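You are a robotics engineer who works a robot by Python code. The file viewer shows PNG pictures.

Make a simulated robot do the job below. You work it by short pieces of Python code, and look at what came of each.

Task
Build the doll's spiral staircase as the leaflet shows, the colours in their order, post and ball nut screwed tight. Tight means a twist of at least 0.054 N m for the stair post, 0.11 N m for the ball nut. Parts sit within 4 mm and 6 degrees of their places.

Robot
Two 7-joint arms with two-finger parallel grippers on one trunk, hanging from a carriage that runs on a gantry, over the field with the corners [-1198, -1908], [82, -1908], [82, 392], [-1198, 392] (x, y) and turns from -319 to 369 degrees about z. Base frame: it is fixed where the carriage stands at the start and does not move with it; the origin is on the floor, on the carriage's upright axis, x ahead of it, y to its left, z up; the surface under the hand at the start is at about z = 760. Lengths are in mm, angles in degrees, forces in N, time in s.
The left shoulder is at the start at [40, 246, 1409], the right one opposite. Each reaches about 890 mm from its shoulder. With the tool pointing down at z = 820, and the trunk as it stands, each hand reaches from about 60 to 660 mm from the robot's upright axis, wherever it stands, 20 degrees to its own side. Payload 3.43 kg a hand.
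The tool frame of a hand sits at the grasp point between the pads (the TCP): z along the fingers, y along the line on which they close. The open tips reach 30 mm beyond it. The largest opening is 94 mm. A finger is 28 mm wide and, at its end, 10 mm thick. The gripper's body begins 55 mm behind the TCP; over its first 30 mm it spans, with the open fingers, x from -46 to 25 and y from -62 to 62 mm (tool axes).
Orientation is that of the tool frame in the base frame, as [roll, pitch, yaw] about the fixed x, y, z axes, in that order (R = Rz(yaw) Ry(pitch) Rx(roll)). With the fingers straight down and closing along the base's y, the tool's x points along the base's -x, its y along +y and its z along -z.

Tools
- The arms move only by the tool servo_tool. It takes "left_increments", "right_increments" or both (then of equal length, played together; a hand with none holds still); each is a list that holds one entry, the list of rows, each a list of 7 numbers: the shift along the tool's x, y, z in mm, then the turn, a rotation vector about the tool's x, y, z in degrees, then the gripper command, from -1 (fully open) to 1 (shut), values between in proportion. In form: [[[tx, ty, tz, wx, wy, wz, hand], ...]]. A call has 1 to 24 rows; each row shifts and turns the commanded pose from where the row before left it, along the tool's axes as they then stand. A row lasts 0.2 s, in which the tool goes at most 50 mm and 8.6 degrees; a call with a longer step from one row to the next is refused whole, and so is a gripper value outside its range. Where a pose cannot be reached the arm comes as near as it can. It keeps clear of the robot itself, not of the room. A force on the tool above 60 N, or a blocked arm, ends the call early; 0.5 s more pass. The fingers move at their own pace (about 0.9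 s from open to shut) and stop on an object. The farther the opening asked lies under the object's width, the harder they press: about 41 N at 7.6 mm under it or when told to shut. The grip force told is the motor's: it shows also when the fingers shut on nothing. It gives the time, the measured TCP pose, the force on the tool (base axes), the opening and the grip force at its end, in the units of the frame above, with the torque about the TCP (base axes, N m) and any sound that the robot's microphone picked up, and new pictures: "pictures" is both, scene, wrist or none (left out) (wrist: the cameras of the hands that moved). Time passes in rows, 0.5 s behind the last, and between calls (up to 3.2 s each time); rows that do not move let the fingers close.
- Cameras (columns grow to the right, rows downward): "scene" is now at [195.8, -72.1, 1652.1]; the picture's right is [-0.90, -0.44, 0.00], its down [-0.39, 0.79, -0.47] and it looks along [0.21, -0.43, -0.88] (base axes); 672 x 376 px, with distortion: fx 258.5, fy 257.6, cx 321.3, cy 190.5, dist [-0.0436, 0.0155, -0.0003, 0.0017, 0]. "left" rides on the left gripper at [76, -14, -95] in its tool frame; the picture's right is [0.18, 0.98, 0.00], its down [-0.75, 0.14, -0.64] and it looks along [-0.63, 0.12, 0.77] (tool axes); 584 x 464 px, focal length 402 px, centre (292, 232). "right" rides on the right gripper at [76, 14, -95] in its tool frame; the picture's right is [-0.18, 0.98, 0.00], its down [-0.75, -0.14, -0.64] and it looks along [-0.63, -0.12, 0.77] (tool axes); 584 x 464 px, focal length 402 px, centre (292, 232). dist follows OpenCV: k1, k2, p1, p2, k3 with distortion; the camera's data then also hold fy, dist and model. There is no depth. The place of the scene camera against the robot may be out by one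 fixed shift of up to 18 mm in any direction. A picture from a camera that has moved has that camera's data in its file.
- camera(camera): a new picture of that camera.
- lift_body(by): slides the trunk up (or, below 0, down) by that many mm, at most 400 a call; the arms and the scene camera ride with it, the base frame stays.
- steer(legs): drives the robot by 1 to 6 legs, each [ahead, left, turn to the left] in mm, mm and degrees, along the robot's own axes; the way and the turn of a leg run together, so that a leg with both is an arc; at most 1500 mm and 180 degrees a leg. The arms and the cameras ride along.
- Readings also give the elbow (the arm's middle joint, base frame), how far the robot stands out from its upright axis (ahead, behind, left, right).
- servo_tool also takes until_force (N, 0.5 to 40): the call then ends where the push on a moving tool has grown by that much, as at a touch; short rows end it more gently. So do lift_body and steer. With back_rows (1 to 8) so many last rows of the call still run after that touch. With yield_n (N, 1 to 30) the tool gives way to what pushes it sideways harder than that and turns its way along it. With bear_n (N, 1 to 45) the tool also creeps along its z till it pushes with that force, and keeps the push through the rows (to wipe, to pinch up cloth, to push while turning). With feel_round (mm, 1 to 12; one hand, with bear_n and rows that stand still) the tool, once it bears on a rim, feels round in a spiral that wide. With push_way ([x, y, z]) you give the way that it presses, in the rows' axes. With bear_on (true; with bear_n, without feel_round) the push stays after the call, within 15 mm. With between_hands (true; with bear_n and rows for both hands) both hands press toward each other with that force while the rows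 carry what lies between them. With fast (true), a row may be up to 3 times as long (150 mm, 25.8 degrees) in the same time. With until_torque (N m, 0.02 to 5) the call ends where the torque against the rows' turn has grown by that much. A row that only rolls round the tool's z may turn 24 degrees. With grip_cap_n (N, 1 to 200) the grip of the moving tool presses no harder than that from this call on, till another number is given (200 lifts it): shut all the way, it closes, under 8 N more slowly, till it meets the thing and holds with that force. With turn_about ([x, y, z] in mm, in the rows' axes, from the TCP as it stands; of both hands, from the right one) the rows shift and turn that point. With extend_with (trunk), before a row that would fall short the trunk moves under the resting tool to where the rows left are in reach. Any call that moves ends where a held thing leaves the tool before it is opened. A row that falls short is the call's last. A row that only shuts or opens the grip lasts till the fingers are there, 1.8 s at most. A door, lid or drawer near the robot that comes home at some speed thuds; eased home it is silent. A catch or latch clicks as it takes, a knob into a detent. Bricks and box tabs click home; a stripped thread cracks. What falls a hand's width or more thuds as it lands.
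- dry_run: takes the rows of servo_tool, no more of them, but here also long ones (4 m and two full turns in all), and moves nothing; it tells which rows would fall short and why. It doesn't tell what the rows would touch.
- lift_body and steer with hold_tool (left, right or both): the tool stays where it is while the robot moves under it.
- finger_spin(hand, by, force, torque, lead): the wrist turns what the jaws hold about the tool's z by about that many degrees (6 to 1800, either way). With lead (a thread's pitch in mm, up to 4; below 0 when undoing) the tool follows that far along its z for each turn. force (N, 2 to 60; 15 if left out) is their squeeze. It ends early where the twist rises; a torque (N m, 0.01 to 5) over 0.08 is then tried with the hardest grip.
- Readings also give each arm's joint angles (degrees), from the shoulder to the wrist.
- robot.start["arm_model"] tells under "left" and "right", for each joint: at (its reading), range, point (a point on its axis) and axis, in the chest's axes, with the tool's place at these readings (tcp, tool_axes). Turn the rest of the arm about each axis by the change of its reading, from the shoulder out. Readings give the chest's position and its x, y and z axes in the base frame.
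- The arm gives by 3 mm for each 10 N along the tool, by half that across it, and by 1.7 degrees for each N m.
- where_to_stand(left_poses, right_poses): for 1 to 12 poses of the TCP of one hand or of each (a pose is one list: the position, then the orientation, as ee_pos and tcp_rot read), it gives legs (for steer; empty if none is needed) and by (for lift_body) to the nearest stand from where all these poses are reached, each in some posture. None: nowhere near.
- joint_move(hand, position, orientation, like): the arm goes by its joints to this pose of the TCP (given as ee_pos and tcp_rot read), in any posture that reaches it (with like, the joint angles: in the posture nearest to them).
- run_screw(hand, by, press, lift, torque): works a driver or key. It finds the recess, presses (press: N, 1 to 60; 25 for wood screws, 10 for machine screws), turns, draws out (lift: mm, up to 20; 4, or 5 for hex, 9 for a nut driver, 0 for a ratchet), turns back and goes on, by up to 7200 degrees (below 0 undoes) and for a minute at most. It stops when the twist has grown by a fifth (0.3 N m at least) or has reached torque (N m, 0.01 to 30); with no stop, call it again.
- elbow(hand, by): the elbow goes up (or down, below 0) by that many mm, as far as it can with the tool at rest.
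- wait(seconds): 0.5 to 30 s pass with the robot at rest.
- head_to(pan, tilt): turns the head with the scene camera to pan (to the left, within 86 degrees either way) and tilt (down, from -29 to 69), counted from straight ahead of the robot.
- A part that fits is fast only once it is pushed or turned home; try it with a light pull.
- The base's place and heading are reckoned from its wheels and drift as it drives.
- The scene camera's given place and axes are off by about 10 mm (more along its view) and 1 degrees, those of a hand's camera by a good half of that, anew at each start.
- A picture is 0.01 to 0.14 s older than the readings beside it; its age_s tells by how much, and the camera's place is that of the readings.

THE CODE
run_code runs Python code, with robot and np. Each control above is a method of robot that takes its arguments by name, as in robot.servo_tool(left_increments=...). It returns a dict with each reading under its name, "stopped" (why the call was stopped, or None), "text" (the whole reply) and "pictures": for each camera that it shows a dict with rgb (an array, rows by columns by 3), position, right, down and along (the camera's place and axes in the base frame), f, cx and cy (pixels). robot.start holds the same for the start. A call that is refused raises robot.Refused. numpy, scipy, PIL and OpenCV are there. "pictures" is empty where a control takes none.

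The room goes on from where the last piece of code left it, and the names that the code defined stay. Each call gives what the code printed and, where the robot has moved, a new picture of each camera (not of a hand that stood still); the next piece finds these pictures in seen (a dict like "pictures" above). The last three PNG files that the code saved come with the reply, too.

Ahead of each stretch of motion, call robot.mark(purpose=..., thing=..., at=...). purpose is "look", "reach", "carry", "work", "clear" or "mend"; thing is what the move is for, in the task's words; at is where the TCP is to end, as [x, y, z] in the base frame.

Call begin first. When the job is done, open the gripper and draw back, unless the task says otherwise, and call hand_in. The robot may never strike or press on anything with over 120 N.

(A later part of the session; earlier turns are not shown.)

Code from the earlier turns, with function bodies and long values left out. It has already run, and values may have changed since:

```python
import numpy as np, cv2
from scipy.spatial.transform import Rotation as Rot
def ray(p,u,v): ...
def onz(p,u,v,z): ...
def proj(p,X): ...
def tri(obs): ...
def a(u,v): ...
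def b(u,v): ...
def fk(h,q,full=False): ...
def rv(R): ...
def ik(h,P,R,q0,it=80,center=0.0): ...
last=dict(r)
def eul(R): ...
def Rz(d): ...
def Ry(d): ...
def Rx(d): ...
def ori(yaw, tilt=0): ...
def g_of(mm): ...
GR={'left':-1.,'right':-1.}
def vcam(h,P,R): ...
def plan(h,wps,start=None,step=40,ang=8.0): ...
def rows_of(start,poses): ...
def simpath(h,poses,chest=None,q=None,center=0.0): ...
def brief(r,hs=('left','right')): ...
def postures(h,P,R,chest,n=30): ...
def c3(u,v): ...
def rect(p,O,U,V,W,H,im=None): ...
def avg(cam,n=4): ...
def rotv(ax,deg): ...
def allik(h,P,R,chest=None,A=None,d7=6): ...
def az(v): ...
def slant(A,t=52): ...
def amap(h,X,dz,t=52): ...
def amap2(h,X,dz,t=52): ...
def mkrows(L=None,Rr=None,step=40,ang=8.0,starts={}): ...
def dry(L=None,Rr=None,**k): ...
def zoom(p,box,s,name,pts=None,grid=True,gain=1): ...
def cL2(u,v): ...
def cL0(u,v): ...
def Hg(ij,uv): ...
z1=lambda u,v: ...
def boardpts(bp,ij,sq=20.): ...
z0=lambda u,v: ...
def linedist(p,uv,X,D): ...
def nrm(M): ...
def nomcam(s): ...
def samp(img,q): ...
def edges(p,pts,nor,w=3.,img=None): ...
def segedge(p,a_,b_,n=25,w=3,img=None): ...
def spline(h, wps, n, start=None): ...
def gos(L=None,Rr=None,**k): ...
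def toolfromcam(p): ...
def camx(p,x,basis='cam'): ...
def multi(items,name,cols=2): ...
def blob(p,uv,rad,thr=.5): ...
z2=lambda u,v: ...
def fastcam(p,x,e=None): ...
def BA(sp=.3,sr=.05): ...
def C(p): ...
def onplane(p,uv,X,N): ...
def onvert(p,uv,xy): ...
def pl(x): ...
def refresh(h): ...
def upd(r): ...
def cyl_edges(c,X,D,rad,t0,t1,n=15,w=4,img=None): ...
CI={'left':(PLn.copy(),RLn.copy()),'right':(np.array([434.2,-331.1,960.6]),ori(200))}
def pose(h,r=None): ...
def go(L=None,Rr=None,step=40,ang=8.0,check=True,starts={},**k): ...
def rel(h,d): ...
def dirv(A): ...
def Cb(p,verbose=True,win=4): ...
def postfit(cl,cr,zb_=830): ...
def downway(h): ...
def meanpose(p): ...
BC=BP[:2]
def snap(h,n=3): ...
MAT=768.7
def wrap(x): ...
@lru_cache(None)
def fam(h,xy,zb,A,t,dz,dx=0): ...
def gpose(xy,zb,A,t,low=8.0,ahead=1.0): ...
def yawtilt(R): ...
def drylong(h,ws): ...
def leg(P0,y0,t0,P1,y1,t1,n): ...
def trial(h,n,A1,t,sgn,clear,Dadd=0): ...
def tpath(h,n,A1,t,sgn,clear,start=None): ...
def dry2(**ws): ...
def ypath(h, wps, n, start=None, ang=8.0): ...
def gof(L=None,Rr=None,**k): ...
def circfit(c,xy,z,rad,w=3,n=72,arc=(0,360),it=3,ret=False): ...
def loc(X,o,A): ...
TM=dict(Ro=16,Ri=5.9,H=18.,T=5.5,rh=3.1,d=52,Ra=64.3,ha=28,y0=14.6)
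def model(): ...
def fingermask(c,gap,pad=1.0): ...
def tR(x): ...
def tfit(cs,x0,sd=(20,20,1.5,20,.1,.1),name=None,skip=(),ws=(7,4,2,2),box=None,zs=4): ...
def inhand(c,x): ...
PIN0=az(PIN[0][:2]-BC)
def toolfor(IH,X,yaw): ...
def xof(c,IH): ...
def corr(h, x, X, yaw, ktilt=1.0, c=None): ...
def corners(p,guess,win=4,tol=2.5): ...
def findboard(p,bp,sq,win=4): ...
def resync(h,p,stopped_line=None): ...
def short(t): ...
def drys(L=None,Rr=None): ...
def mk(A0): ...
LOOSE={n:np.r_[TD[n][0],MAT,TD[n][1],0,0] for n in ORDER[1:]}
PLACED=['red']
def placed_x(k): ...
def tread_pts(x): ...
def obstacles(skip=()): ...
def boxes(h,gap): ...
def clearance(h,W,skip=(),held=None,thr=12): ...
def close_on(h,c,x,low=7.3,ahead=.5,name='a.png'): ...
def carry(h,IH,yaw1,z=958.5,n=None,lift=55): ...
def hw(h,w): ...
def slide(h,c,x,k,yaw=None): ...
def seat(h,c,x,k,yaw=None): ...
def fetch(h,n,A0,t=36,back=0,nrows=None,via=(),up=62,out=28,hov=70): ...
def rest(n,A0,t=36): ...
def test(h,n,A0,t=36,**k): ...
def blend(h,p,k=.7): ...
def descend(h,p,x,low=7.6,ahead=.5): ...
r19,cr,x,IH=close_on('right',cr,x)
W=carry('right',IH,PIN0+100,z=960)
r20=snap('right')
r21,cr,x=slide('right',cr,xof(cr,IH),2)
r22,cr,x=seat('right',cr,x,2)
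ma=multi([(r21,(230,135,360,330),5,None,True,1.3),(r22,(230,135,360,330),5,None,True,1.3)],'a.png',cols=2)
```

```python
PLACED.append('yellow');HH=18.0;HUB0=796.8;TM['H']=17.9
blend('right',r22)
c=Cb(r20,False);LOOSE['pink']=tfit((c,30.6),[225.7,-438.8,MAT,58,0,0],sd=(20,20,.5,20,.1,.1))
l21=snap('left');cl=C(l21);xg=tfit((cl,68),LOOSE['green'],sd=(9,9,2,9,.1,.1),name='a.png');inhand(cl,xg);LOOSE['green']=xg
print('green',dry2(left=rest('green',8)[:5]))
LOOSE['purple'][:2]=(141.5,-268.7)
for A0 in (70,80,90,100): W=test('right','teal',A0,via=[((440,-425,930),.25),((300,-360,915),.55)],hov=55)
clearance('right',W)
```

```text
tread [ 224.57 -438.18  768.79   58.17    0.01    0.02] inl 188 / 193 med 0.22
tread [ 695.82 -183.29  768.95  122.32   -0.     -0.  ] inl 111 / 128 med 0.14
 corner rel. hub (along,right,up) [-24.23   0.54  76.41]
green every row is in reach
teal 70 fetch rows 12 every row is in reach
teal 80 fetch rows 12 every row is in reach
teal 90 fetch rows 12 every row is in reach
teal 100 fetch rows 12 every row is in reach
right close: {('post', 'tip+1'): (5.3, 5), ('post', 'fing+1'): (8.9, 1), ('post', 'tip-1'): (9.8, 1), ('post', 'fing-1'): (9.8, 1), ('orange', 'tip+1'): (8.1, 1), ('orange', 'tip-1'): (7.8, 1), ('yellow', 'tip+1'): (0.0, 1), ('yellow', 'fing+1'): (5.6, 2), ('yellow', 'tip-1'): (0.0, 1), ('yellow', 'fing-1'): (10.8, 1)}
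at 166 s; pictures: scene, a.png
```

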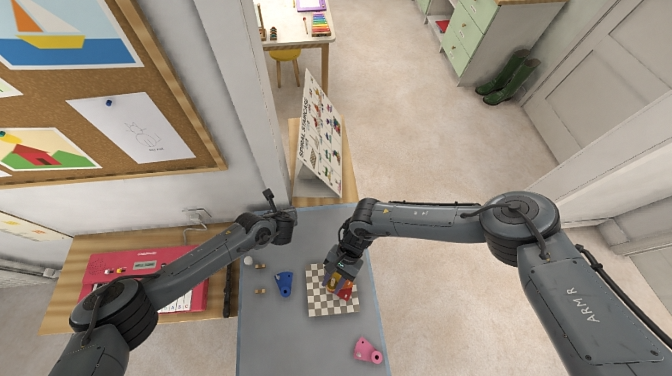

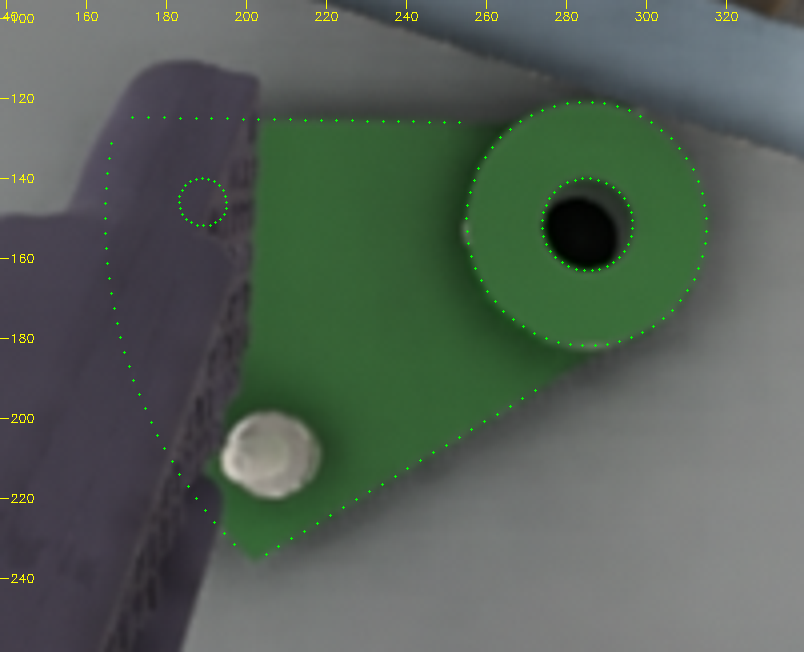

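```python
Rw=fetch('right','teal',85,via=[((450,-432,930),.25),((300,-360,915),.55)],hov=55,out=42);clearance('right',Rw);print(len(Rw))
def descend_plan(h,p,x,A0=None,low=7.6,ahead=.5,t=36):
    c=C(p);A0=az(c['TR'][:,2]) if A0 is None else A0
    Pg,Rg=gpose(x[:2],x[2],A0,t,low,ahead);Pg=Pg+CI[h][0]-c['TP'];Rg=Rot.from_rotvec(rv(CI[h][1]@c['TR'].T)*.5).as_matrix()@Rg
    dz=CI[h][0][2]-Pg[2]
    return plan(h,[(Pg+[0,0,dz*.65],Rg,g_of(44),3),(Pg+[0,0,8],Rg,g_of(41),2),(Pg,Rg,g_of(41),2)])
blend('left',l21)
for A0 in (-4,0,8):
    Ld=descend_plan('left',l21,xg,A0);clearance('left',Ld,thr=16)
    rr=[(P,R) for P,R,g in Rw[::-1][::2][::-1]]
    print(A0,dry2(right=rr,left=[CI['left']]*(len(rr)-2)+rest('green',A0)))
```

```text
right close: {('post', 'tip+1'): (8.9, 1), ('post', 'fing+1'): (8.9, 1), ('post', 'tip-1'): (9.8, 1), ('post', 'fing-1'): (9.8, 1), ('orange', 'tip+1'): (8.1, 1), ('orange', 'tip-1'): (7.8, 1), ('yellow', 'tip+1'): (0.0, 1), ('yellow', 'fing+1'): (8.5, 2), ('yellow', 'tip-1'): (0.0, 1), ('yellow', 'fing-1'): (10.8, 1)}
24
left close: {('wall', 'cam'): (12.3, 7), ('green', 'tip+1'): (4.5, 5), ('green', 'tip-1'): (4.5, 7), ('green', 'fing-1'): (7.5, 7), ('green', 'fing+1'): (13.0, 7)}
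-4 every row is in reach
left close: {('wall', 'cam'): (14.6, 4), ('green', 'tip+1'): (4.6, 7), ('green', 'tip-1'): (4.5, 5), ('green', 'fing-1'): (5.8, 7), ('green', 'fing+1'): (13.1, 7)}
0 every row is in reach
left close: {('wall', 'cam'): (14.3, 7), ('wall', 'tip+1'): (15.4, 4), ('green', 'tip+1'): (4.7, 7), ('green', 'tip-1'): (4.5, 5), ('green', 'fing-1'): (1.9, 7), ('green', 'fing+1'): (13.2, 7)}
8 every row is in reach
at 166 s; pictures: scene
```

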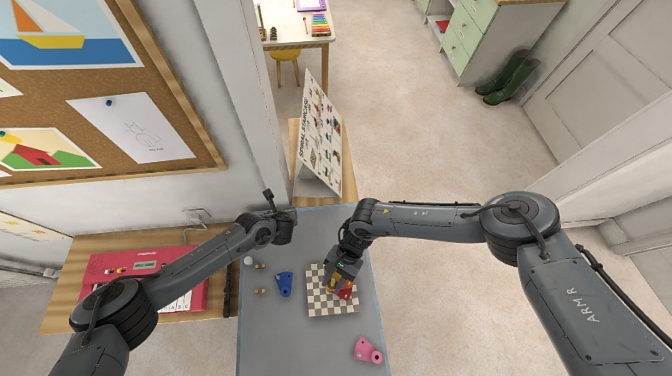

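```python
Ld=descend_plan('left',l21,xg,-1)
Lw=[(*CI['left'],GR['left'])]*(len(Rw)-len(Ld))+Ld
robot.mark(purpose="reach",thing="green tread",at=Ld[-1][0].round(1).tolist())
r=gos(Lw,Rw)
r23=snap('right');l22=snap('left');cl=C(l22)
x=tfit((cl,41),xg,sd=(3,3,2,1,.1,.1),name='a.png');inhand(cl,x);
```

```text
t 171.9 stopped: None chest [70.4, -295.0, 1408.3]
  left [688.3, -180.0, 810.2] [180.0, -35.8, -1.3] F [-0.2, 0.2, -0.9] T [0.02, 0.0, 0.0] gap 41.2 gf 0.0 q [50.0, 13.6, -93.9, 49.6, -15.8, -33.1, -78.5] elb [361.4, 3.0, 1191.5]
  right [99.6, -114.9, 864.2] [179.5, -35.5, 85.4] F [0.0, -0.5, 0.0] T [0.04, -0.02, -0.01] gap 70.2 gf 0.1 q [25.5, 4.9, -119.7, 98.6, 6.0, -53.7, -143.8] elb [245.9, -542.1, 1095.6]
  >> left joints allow a turn about the tool's z of: [140.0, -200.0]
  >> right joints allow a turn about the tool's z of: [210.0, -90.0]
  true left [ 689.78 -182.02  809.77] err [0.62 1.22 0.44] [ 0.03  0.17 -0.2 ]
  true right [ 100.33 -115.35  863.21] err [ 1.98  1.99 -0.87] [-0.46 -0.41 -0.09]
tread [ 696.4  -182.61  768.96  122.47    0.01   -0.  ] inl 95 / 105 med 0.15
 corner rel. hub (along,right,up) [-1.02 -1.47  8.62]
at 172 s; pictures: scene, right, left, a.png
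```

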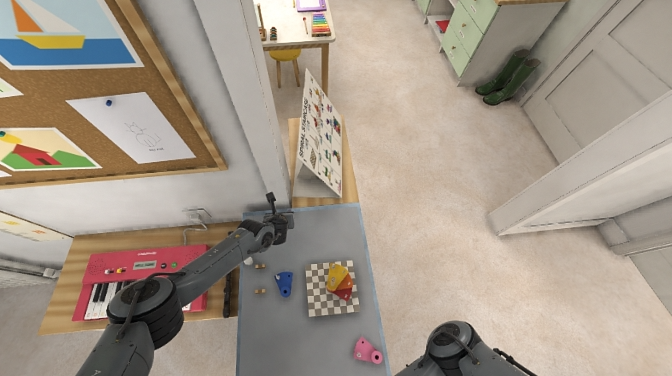

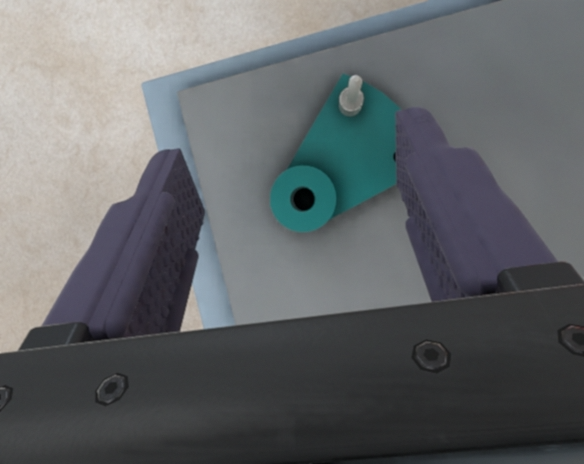

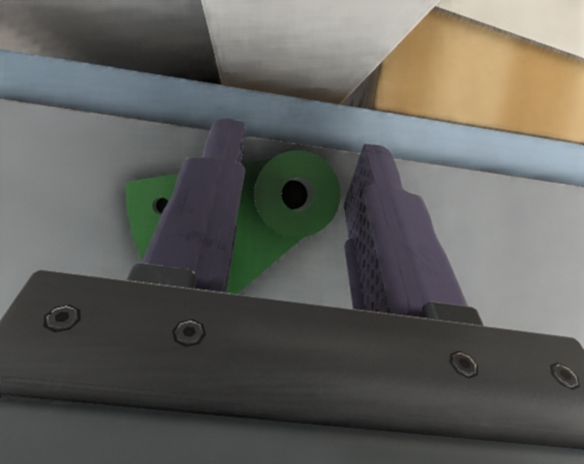

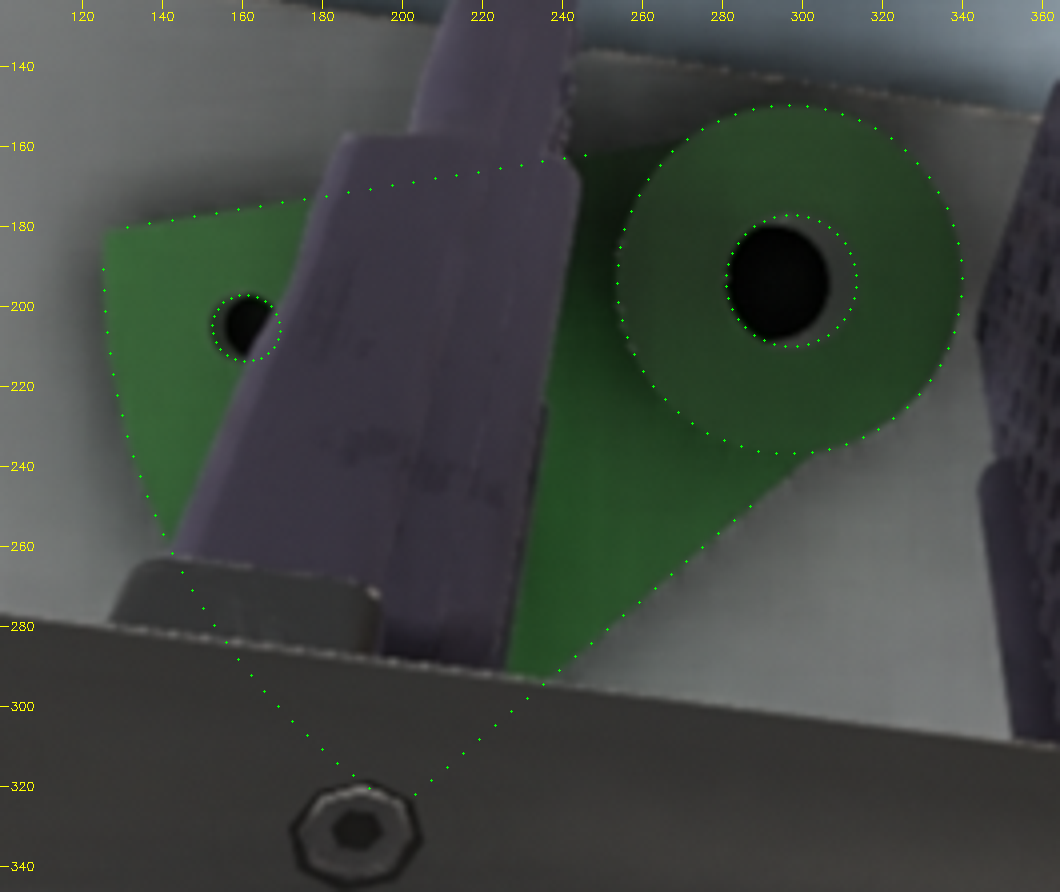

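```python
l23,cl,x,IH=close_on('left',cl,x)
del LOOSE['green'];blend('left',l23,.5)
W=carry('left',IH,PIN0+140,z=960);clearance('left',W,held=IH,thr=25);print(len(W),drys(W))
```

```text
t 172.6 stopped: None chest [70.4, -294.9, 1408.2]
  left [687.9, -181.9, 809.3] [180.0, -35.8, -1.3] F [-1.0, -0.3, 1.1] T [-0.03, -0.01, 0.0] gap 30.3 gf 41.0 q [49.9, 13.3, -94.0, 49.1, -15.7, -33.0, -78.5] elb [365.3, -1.0, 1192.2]
  >> left joints allow a turn about the tool's z of: [140.0, -200.0]
  true left [ 688.02 -182.32  808.48] err [-1.53  2.09  0.2 ] [ 0.02  0.25 -0.26]
tread [ 695.23 -182.22  769.67  122.56    0.04    0.  ] inl 103 / 111 med 0.24
 corner rel. hub (along,right,up) [-0.92  0.03  6.81]
left close: {('wall', 'cam'): (10.9, 6), ('wall', 'tip+1'): (20.5, 3), ('wall', 'tip-1'): (17.6, 6), ('post', 'held'): (8.6, 22), ('post', 'tip+1'): (17.9, 22), ('post', 'tip-1'): (19.2, 22)}
22 every row is in reach
at 173 s; pictures: scene, left, a.png
```

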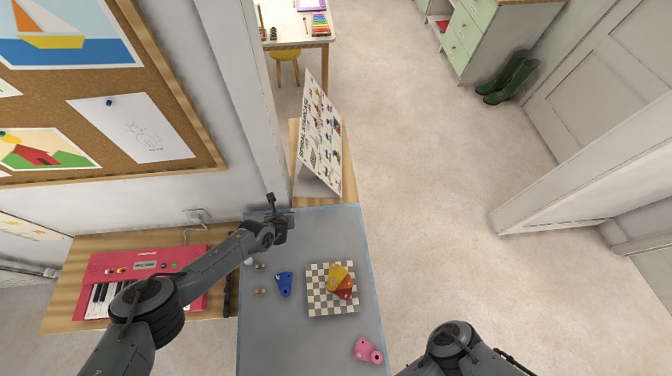

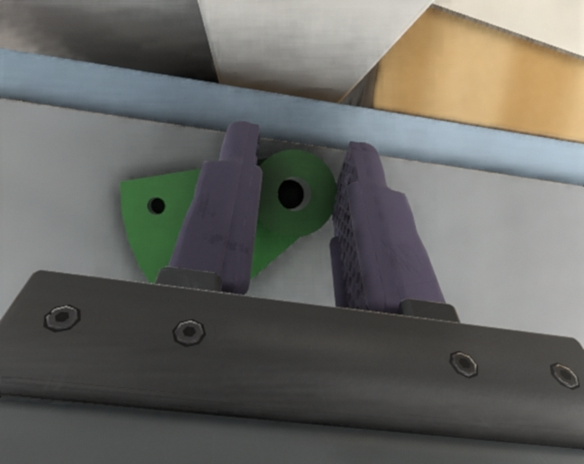

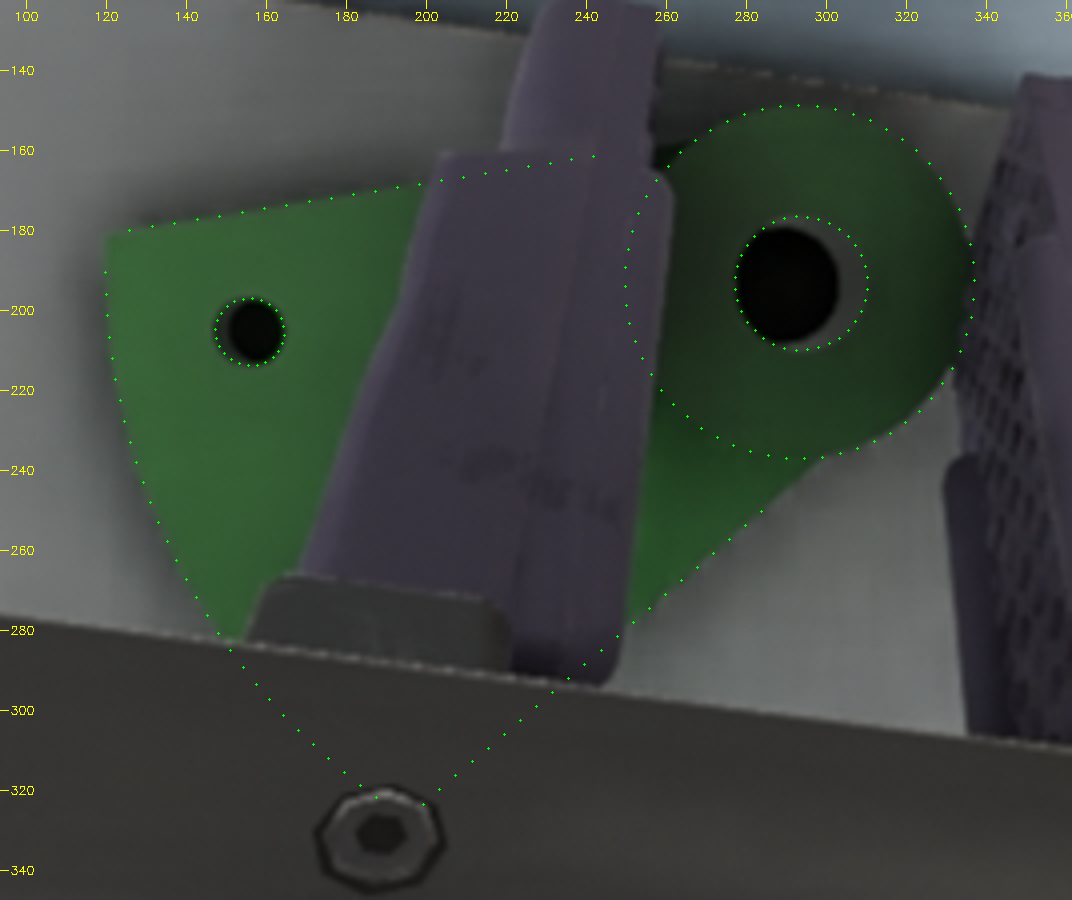

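```python
off=np.interp(np.arange(len(W)),[1,5,8,13],[0,-14,-12,0]);W=[(P+[o,0,0],R,g) for (P,R,g),o in zip(W,off)]
clearance('left',W,held=IH,thr=25)
robot.mark(purpose="carry",thing="green tread",at=W[-1][0].round(1).tolist())
r=gos(W)
l24=snap('left');cl=Cb(l24);print(xof(cl,IH))
x24=tfit((cl,30.6),xof(cl,IH),sd=(2,2,1.5,2,1,1))
ma=multi([(l23,(105,135,355,290),4,None,True,1.4),(l24,(105,135,355,290),4,None,True,1.3)],'a.png',cols=1)
```

```text
left close: {('wall', 'cam'): (14.5, 1), ('wall', 'tip+1'): (20.6, 1), ('wall', 'tip-1'): (19.9, 1), ('post', 'held'): (8.6, 22), ('post', 'tip+1'): (17.9, 22), ('post', 'tip-1'): (19.2, 22)}
t 177.5 stopped: None chest [70.3, -294.8, 1408.2]
  left [433.6, -324.0, 998.8] [-180.0, -35.7, -114.0] F [0.3, 0.4, 0.3] T [0.0, -0.01, 0.0] gap 30.3 gf 40.3 q [75.7, 25.4, -106.5, 100.9, -43.1, 7.2, -132.5] elb [414.8, 71.4, 1322.3]
  >> left joints allow a turn about the tool's z of: [60.0, -320.0]
  true left [ 434.6  -324.45  998.3 ] err [-0.13 -0.33 -0.92] [-0.04  0.12 -0.21]
left 4 corners; pose corr [-0.08 -0.12  0.33 -0.01  0.01  0.02] rms 0.03
[ 431.07 -330.99  959.66    9.82    0.02    0.07]
tread [ 431.13 -330.95  958.65    9.83   -0.12   -0.31] inl 103 / 120 med 0.25
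at 177 s; pictures: scene, left, a.png
```

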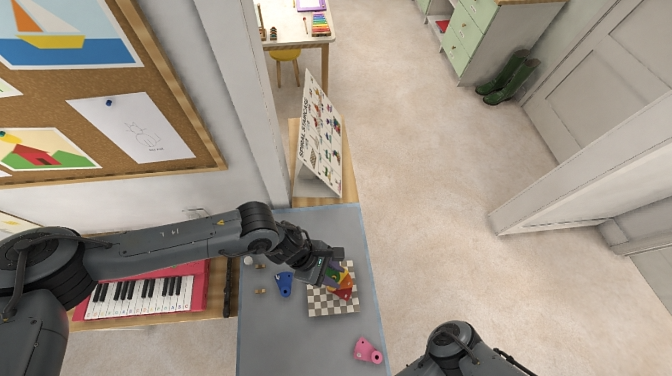

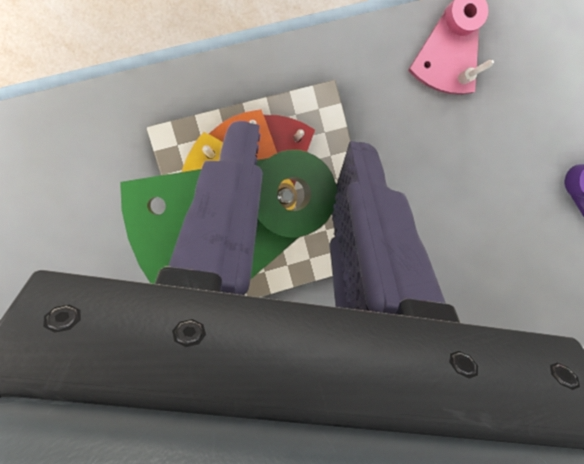

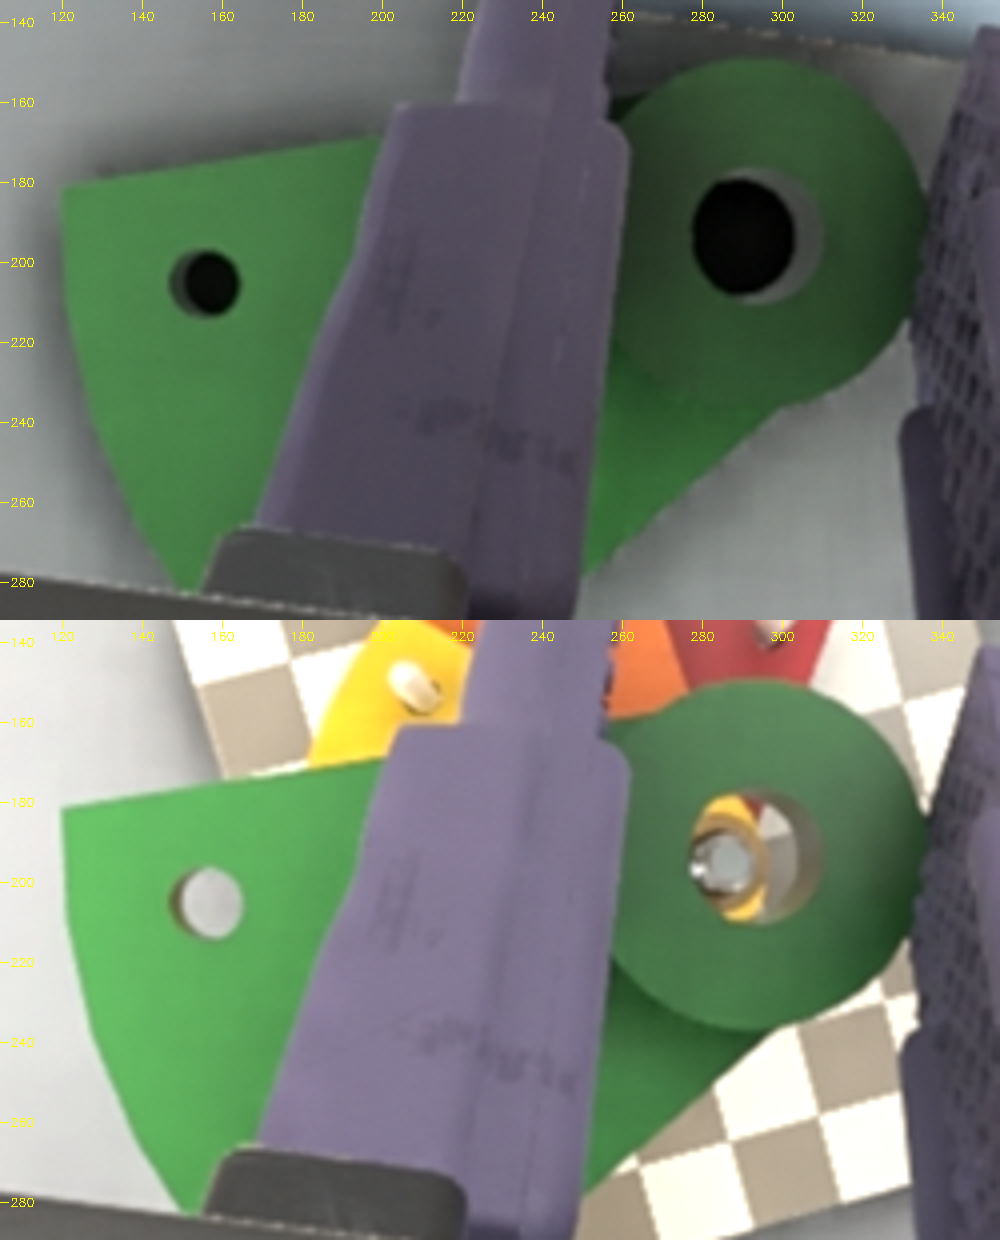

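```python
print('stud',onz(cl,*ma(727,865),952))
l25,cl,x=slide('left',cl,xof(cl,IH),3)
ma=multi([(l24,(105,135,355,290),4,None,True,1.3),(l25,(105,135,355,290),4,None,True,1.2)],'a.png',cols=1)
```

```text
stud [ 431.7  -330.43  952.  ]
t 179.3 stopped: stopped in row 3 (left hand): the force on the tool changed by as much as was asked; the commanded pose now lies on the row's line, as far along as the tool got chest [70.0, -294.3, 1410.1]
  left [436.7, -324.0, 976.5] [179.8, -35.9, -113.8] F [-1.5, 0.9, 0.0] T [0.04, 0.07, 0.0] gap 30.3 gf 41.0 q [73.7, 24.4, -107.7, 97.8, -41.7, 7.2, -134.7] elb [412.5, 63.4, 1310.4]
  >> left joints allow a turn about the tool's z of: [60.0, -320.0]
  >> stopped in row 3 (left hand): the force on the tool changed by as much as was asked; the commanded pose now lies on the row's line, as far along as the tool got
  true left [ 435.78 -324.72  975.93] err [ 0.31 -0.81 48.57] [ 0.05  0.26 -0.27]
left 4 corners; pose corr [-0.98  0.25  0.15  0.01  0.08  0.01] rms 0.05
[ 432.16 -330.77  937.16    9.92    0.02    0.3 ]
at 179 s; pictures: scene, left, a.png
```

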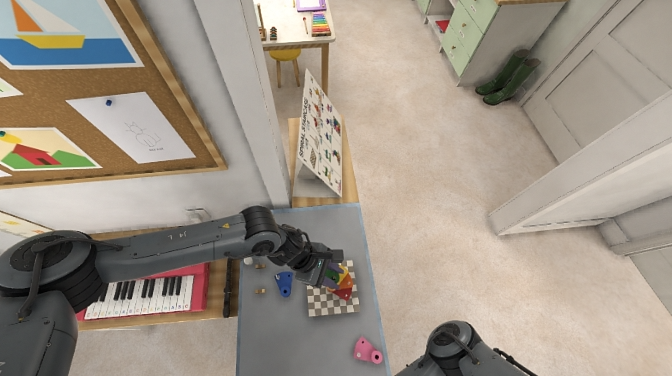

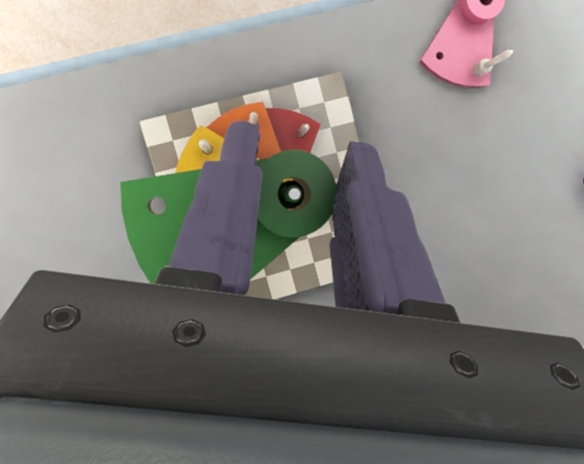

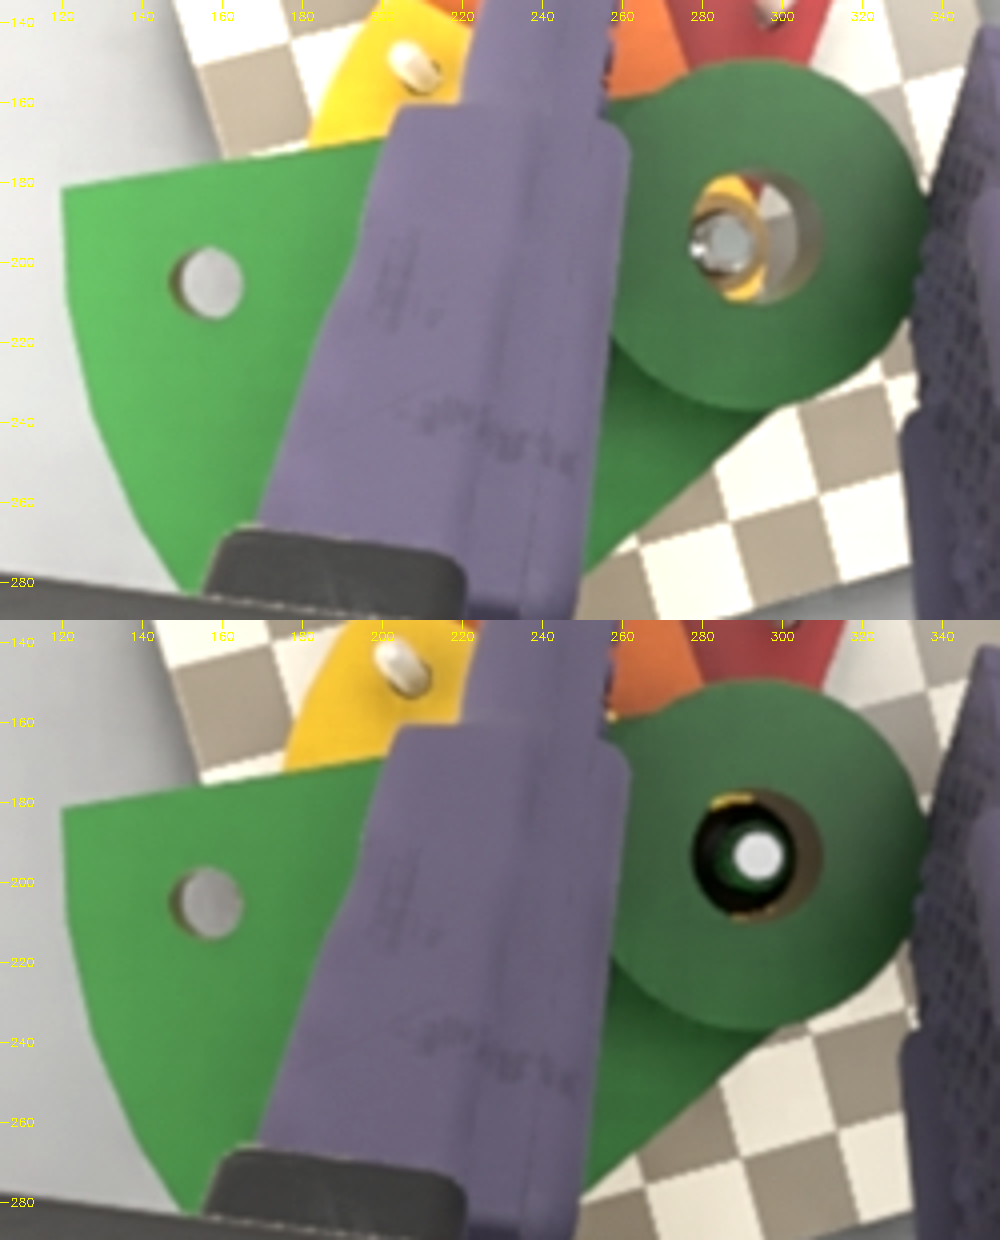

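```python
zt=HUB0+HH*3+37
P1=rel('left',(-.6,.3,zt-x[2]));R1=CI['left'][1]
r=go(L=[(rel('left',(-.6,.3,0)),None,1,1),(rel('left',(-.6,.3,-6)),None,1,3),(P1,None,1,4)],until_force=8)
l25=snap('left');cl=Cb(l25);x=xof(cl,IH);print(x)
if r['stopped']: CI['left']=(P1+[0,0,x[2]-zt],R1)
ma=multi([(l24,(105,135,355,290),4,None,True,1.3),(l25,(105,135,355,290),4,proj(cl,[np.r_[BC,HUB0+36+49]+52*dirv(PIN0+120)]),True,1.2)],'a.png',cols=1)
```

```text
t 182.2 stopped: None chest [70.2, -294.6, 1410.2]
  left [434.2, -323.7, 926.8] [179.9, -35.9, -114.1] F [-1.1, -2.4, 0.6] T [-0.04, 0.01, -0.02] gap 30.3 gf 41.2 q [69.1, 22.2, -110.1, 91.2, -38.1, 7.4, -139.6] elb [408.0, 52.3, 1284.2]
  >> left joints allow a turn about the tool's z of: [50.0, -340.0]
  true left [ 433.93 -324.43  927.08] err [-0.93 -0.81 -0.28] [-0.15  0.2  -0.36]
left 3 corners; pose corr [ 0.37  0.27  0.12  0.02 -0.02  0.12] rms 0.05
[ 431.44 -330.52  887.86    9.87   -0.09    0.13]
at 182 s; pictures: scene, left, a.png
```

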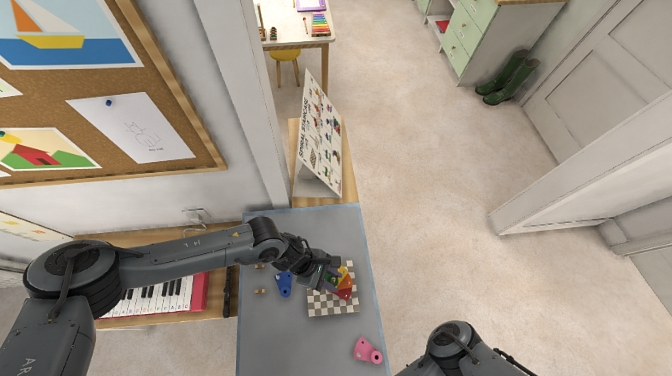

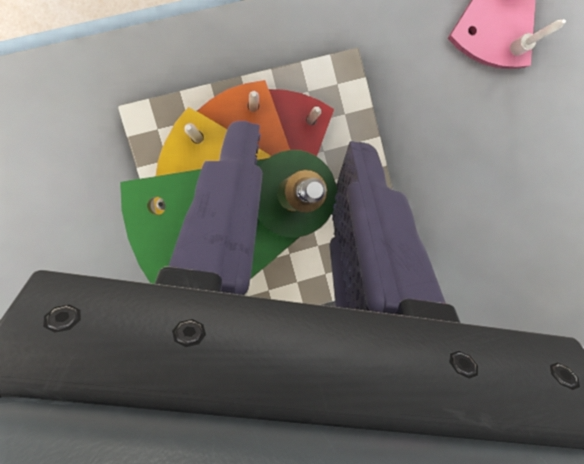

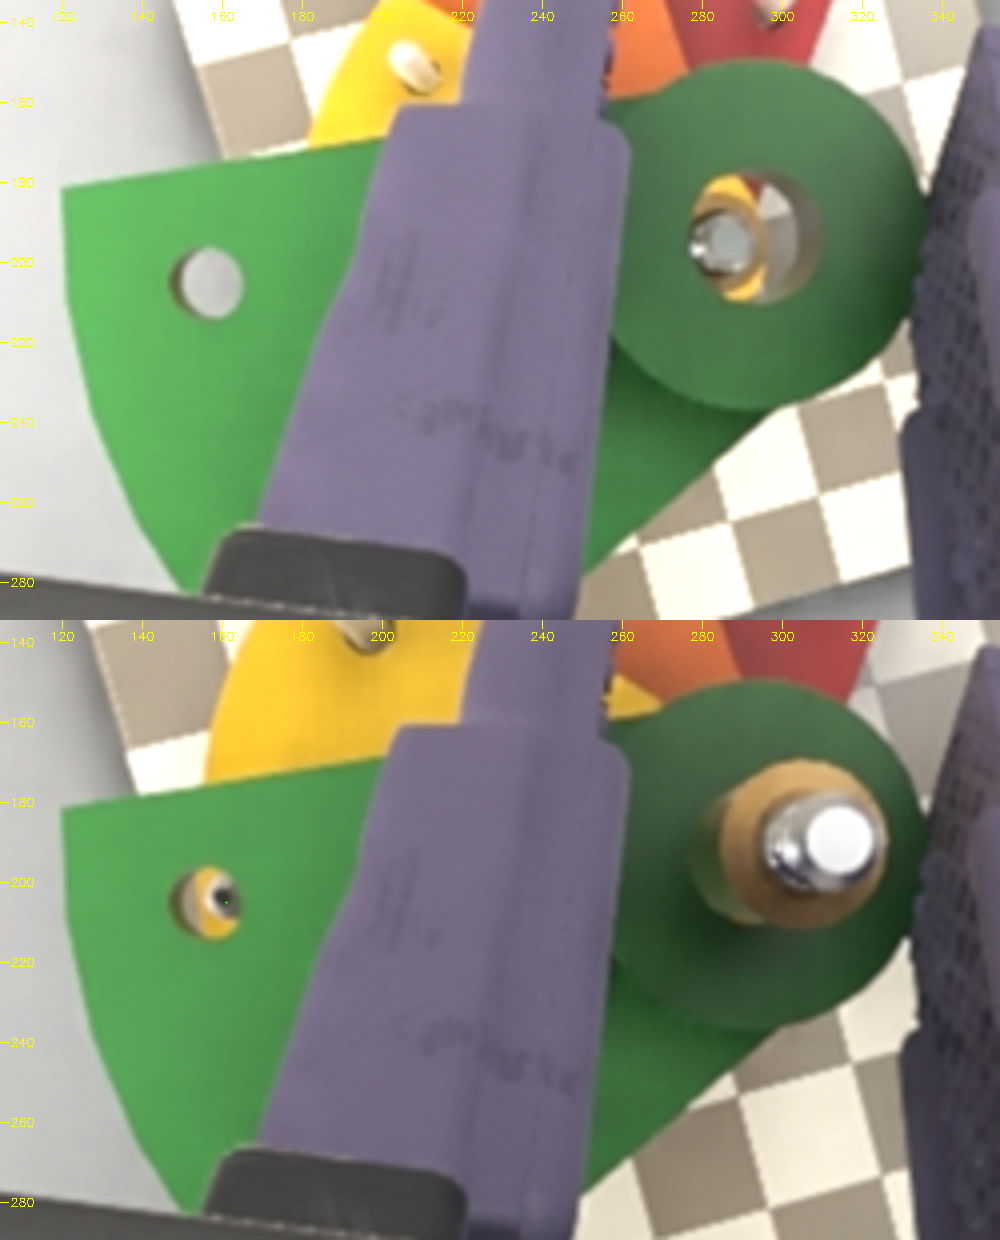

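```python
def byforce(h,x):
    x=x.copy();x[:2]=BC-np.array(last[h+'_wrist_force'][:2])*.17;return x
l26,cl,x=seat('left',cl,byforce('left',x),3,yaw=9.8)
r24=snap('right');cr=C(r24);xt=tfit((cr,70),LOOSE['teal'],sd=(9,9,2,9,.1,.1),name='a.png');inhand(cr,xt);LOOSE['teal']=xt
```

```text
t 185.3 stopped: stopped in row 12 (left hand): the force on the tool changed by as much as was asked; the commanded pose now lies on the row's line, as far along as the tool got chest [70.2, -294.4, 1410.1]
  left [433.3, -324.0, 890.2] [-180.0, -36.0, -114.0] F [0.2, -1.1, 1.4] T [-0.03, 0.05, 0.0] gap 30.3 gf 41.4 q [65.9, 19.8, -111.8, 85.3, -35.8, 8.3, -142.7] elb [401.5, 39.5, 1262.7]
  >> left joints allow a turn about the tool's z of: [50.0, -350.0]
  >> stopped in row 12 (left hand): the force on the tool changed by as much as was asked; the commanded pose now lies on the row's line, as far along as the tool got
  true left [ 434.95 -324.38  890.12] err [ 0.3  -0.32  1.81] [-0.02  0.3  -0.25]
left 3 corners; pose corr [ 0.42  0.59  0.34  0.01 -0.01  0.03] rms 0.06
[ 431.55 -330.32  851.3     9.88   -0.08    0.14] expected z 850.8
tread [  99.43 -109.06  769.1    30.46    0.      0.  ] inl 130 / 143 med 0.18
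 corner rel. hub (along,right,up) [-0.54  1.09 62.24]
at 185 s; pictures: scene, left, a.png
```

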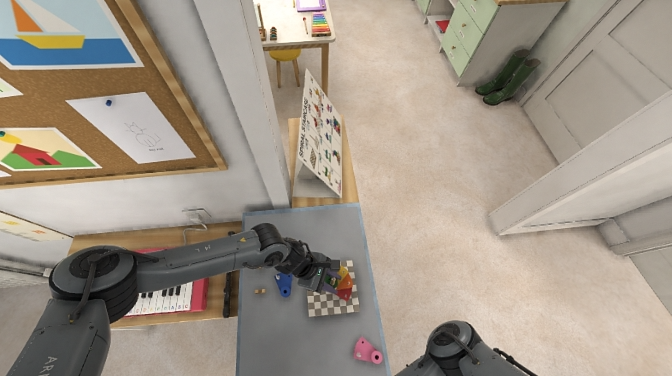

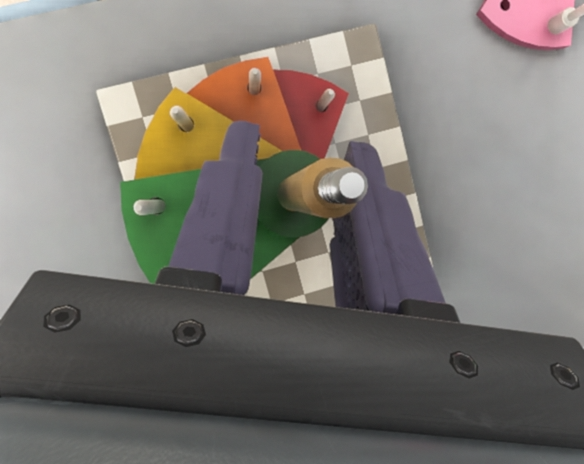

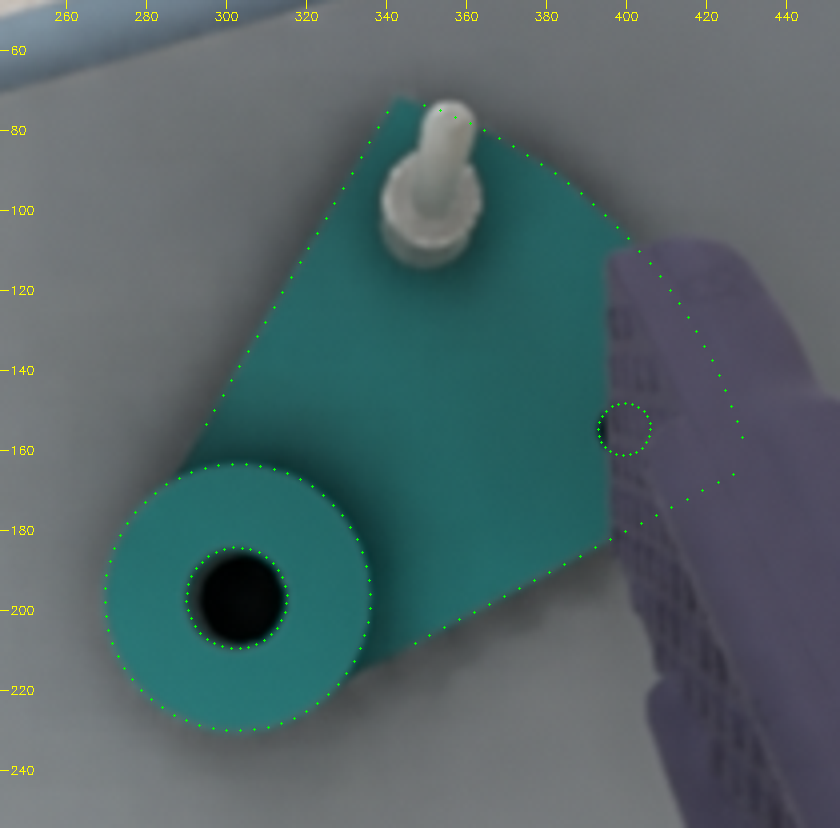

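```python
PLACED.append('green');blend('left',l26,.5);blend('right',r24)
_fetch=fetch
def fetch(h,n,A0,t=36,back=0,nrows=None,via=(),up=62,out=28,hov=70,bias=5):
    P0,R0_=CI[h];y0,t0=yawtilt(R0_);A_=y0-180
    Ph=gpose(LOOSE[n][:2],MAT+hov,A0,t)[0]-back*dirv(A0);y1=y0+wrap(A0+180-y0)
    Pa=P0-up*R0_[:,2]+[0,0,bias];Pb=Pa-out*dirv(A_)+(Ph-Pa)*[.05,.05,0]
    wp=[(Pa,y0,t0,g_of(41)),(Pb,y0+(y1-y0)*.05,t0,g_of(44))]+[(np.array(P,float),y0+(y1-y0)*s,t0+(-t-t0)*s,g_of(55)) for P,s in via]+[(Ph,y1,-t,g_of(70))]
    L_=sum(np.linalg.norm(a_[0]-b_[0]) for a_,b_ in zip(wp,wp[1:]))
    nrows=nrows or min(23,int(np.ceil(max(abs(y1-y0)/7.5+4,(L_+up)/28))))
    return [(P0,R0_,g_of(40))]+ypath(h,wp,nrows,start=(P0,y0,t0,g_of(40)))
Lw=fetch('left','blue',-119,back=25,hov=80,nrows=10);clearance('left',Lw)
Rd=descend_plan('right',r24,xt);clearance('right',Rd)
ll=[(P,R) for P,R,g in Lw[::-1][::2][::-1]]
print(dry2(left=ll,right=[CI['right']]*len(ll)+rest('teal',85)))
print(dry2(left=ll+rest('blue',-119)))
```

```text
left close: {('post', 'tip+1'): (9.6, 1), ('post', 'fing+1'): (9.7, 1), ('post', 'tip-1'): (9.0, 1), ('post', 'fing-1'): (8.9, 1), ('yellow', 'tip+1'): (7.3, 1), ('yellow', 'tip-1'): (7.6, 1), ('green', 'tip+1'): (0.0, 1), ('green', 'fing+1'): (10.5, 1), ('green', 'tip-1'): (0.0, 1), ('green', 'fing-1'): (5.8, 1), ('yellow', 'fing-1'): (11.4, 1)}
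right close: {('teal', 'tip+1'): (4.0, 5), ('teal', 'tip-1'): (4.9, 6)}
every row is in reach
every row is in reach
at 185 s; pictures: scene
```

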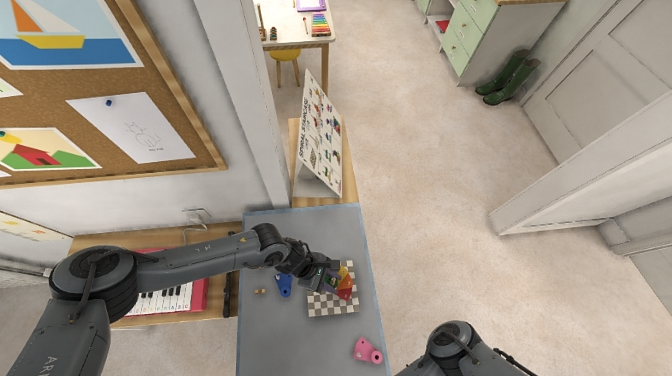

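```python
Rw=[(*CI['right'],GR['right'])]*(len(Lw)-len(Rd))+Rd
robot.mark(purpose="reach",thing="teal tread",at=Rd[-1][0].round(1).tolist())
r=gos(Lw,Rw)
r25=snap('right');cr=C(r25)
x=tfit((cr,41),xt,sd=(3,3,2,1,.1,.1));inhand(cr,x)
r26,cr,x,IH=close_on('right',cr,x)
del LOOSE['teal'];blend('right',r26,.5)
W=carry('right',IH,PIN0+180,z=960);clearance('right',W,held=IH,thr=20);print(len(W),drys(Rr=W))
```

```text
t 188.2 stopped: None chest [70.3, -294.4, 1410.2]
  left [448.5, -153.0, 889.0] [-179.8, -36.1, -119.5] F [-0.2, -0.5, 0.5] T [0.02, 0.01, 0.04] gap 70.6 gf 0.1 q [70.7, 38.0, -117.4, 87.8, -38.2, 20.4, -160.5] elb [370.5, 141.9, 1301.0]
  right [98.6, -116.0, 808.1] [179.5, -35.6, 84.8] F [0.4, 0.3, -0.1] T [0.0, 0.03, 0.0] gap 41.0 gf 0.0 q [23.7, 2.8, -122.8, 87.8, 9.0, -45.8, -143.1] elb [233.8, -530.1, 1092.0]
  >> left joints allow a turn about the tool's z of: [20.0, -350.0]
  >> right joints allow a turn about the tool's z of: [210.0, -70.0]
  true left [ 448.38 -153.36  889.63] err [ 0.98 -0.98  0.55] [-0.16 -0.06 -0.28]
  true right [  99.09 -116.62  808.83] err [ 0.74 -0.19 -0.35] [-0.6  -0.5  -0.04]
tread [  99.26 -108.73  768.99   30.38    0.     -0.02] inl 157 / 164 med 0.18
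 corner rel. hub (along,right,up) [-1.33  0.54  7.05]
t 189.1 stopped: None chest [70.2, -294.3, 1410.2]
  right [98.2, -115.4, 808.1] [179.5, -35.6, 84.8] F [0.3, -0.7, 0.0] T [-0.01, -0.03, -0.03] gap 30.7 gf 40.5 q [23.7, 2.7, -122.9, 87.8, 9.2, -45.9, -143.2] elb [233.8, -530.1, 1092.0]
  >> right joints allow a turn about the tool's z of: [210.0, -70.0]
  true right [  96.08 -116.02  809.41] err [-1.91 -0.3   0.03] [-0.66 -0.59 -0.09]
tread [  98.04 -107.85  769.36   29.65    0.01   -0.05] inl 136 / 145 med 0.19
 corner rel. hub (along,right,up) [-1.67  0.13  6.97]
right close: {('post', 'held'): (8.6, 22), ('post', 'tip+1'): (17.4, 22), ('post', 'tip-1'): (19.2, 22)}
22 every row is in reach
at 189 s; pictures: scene, right, left, a.png
```

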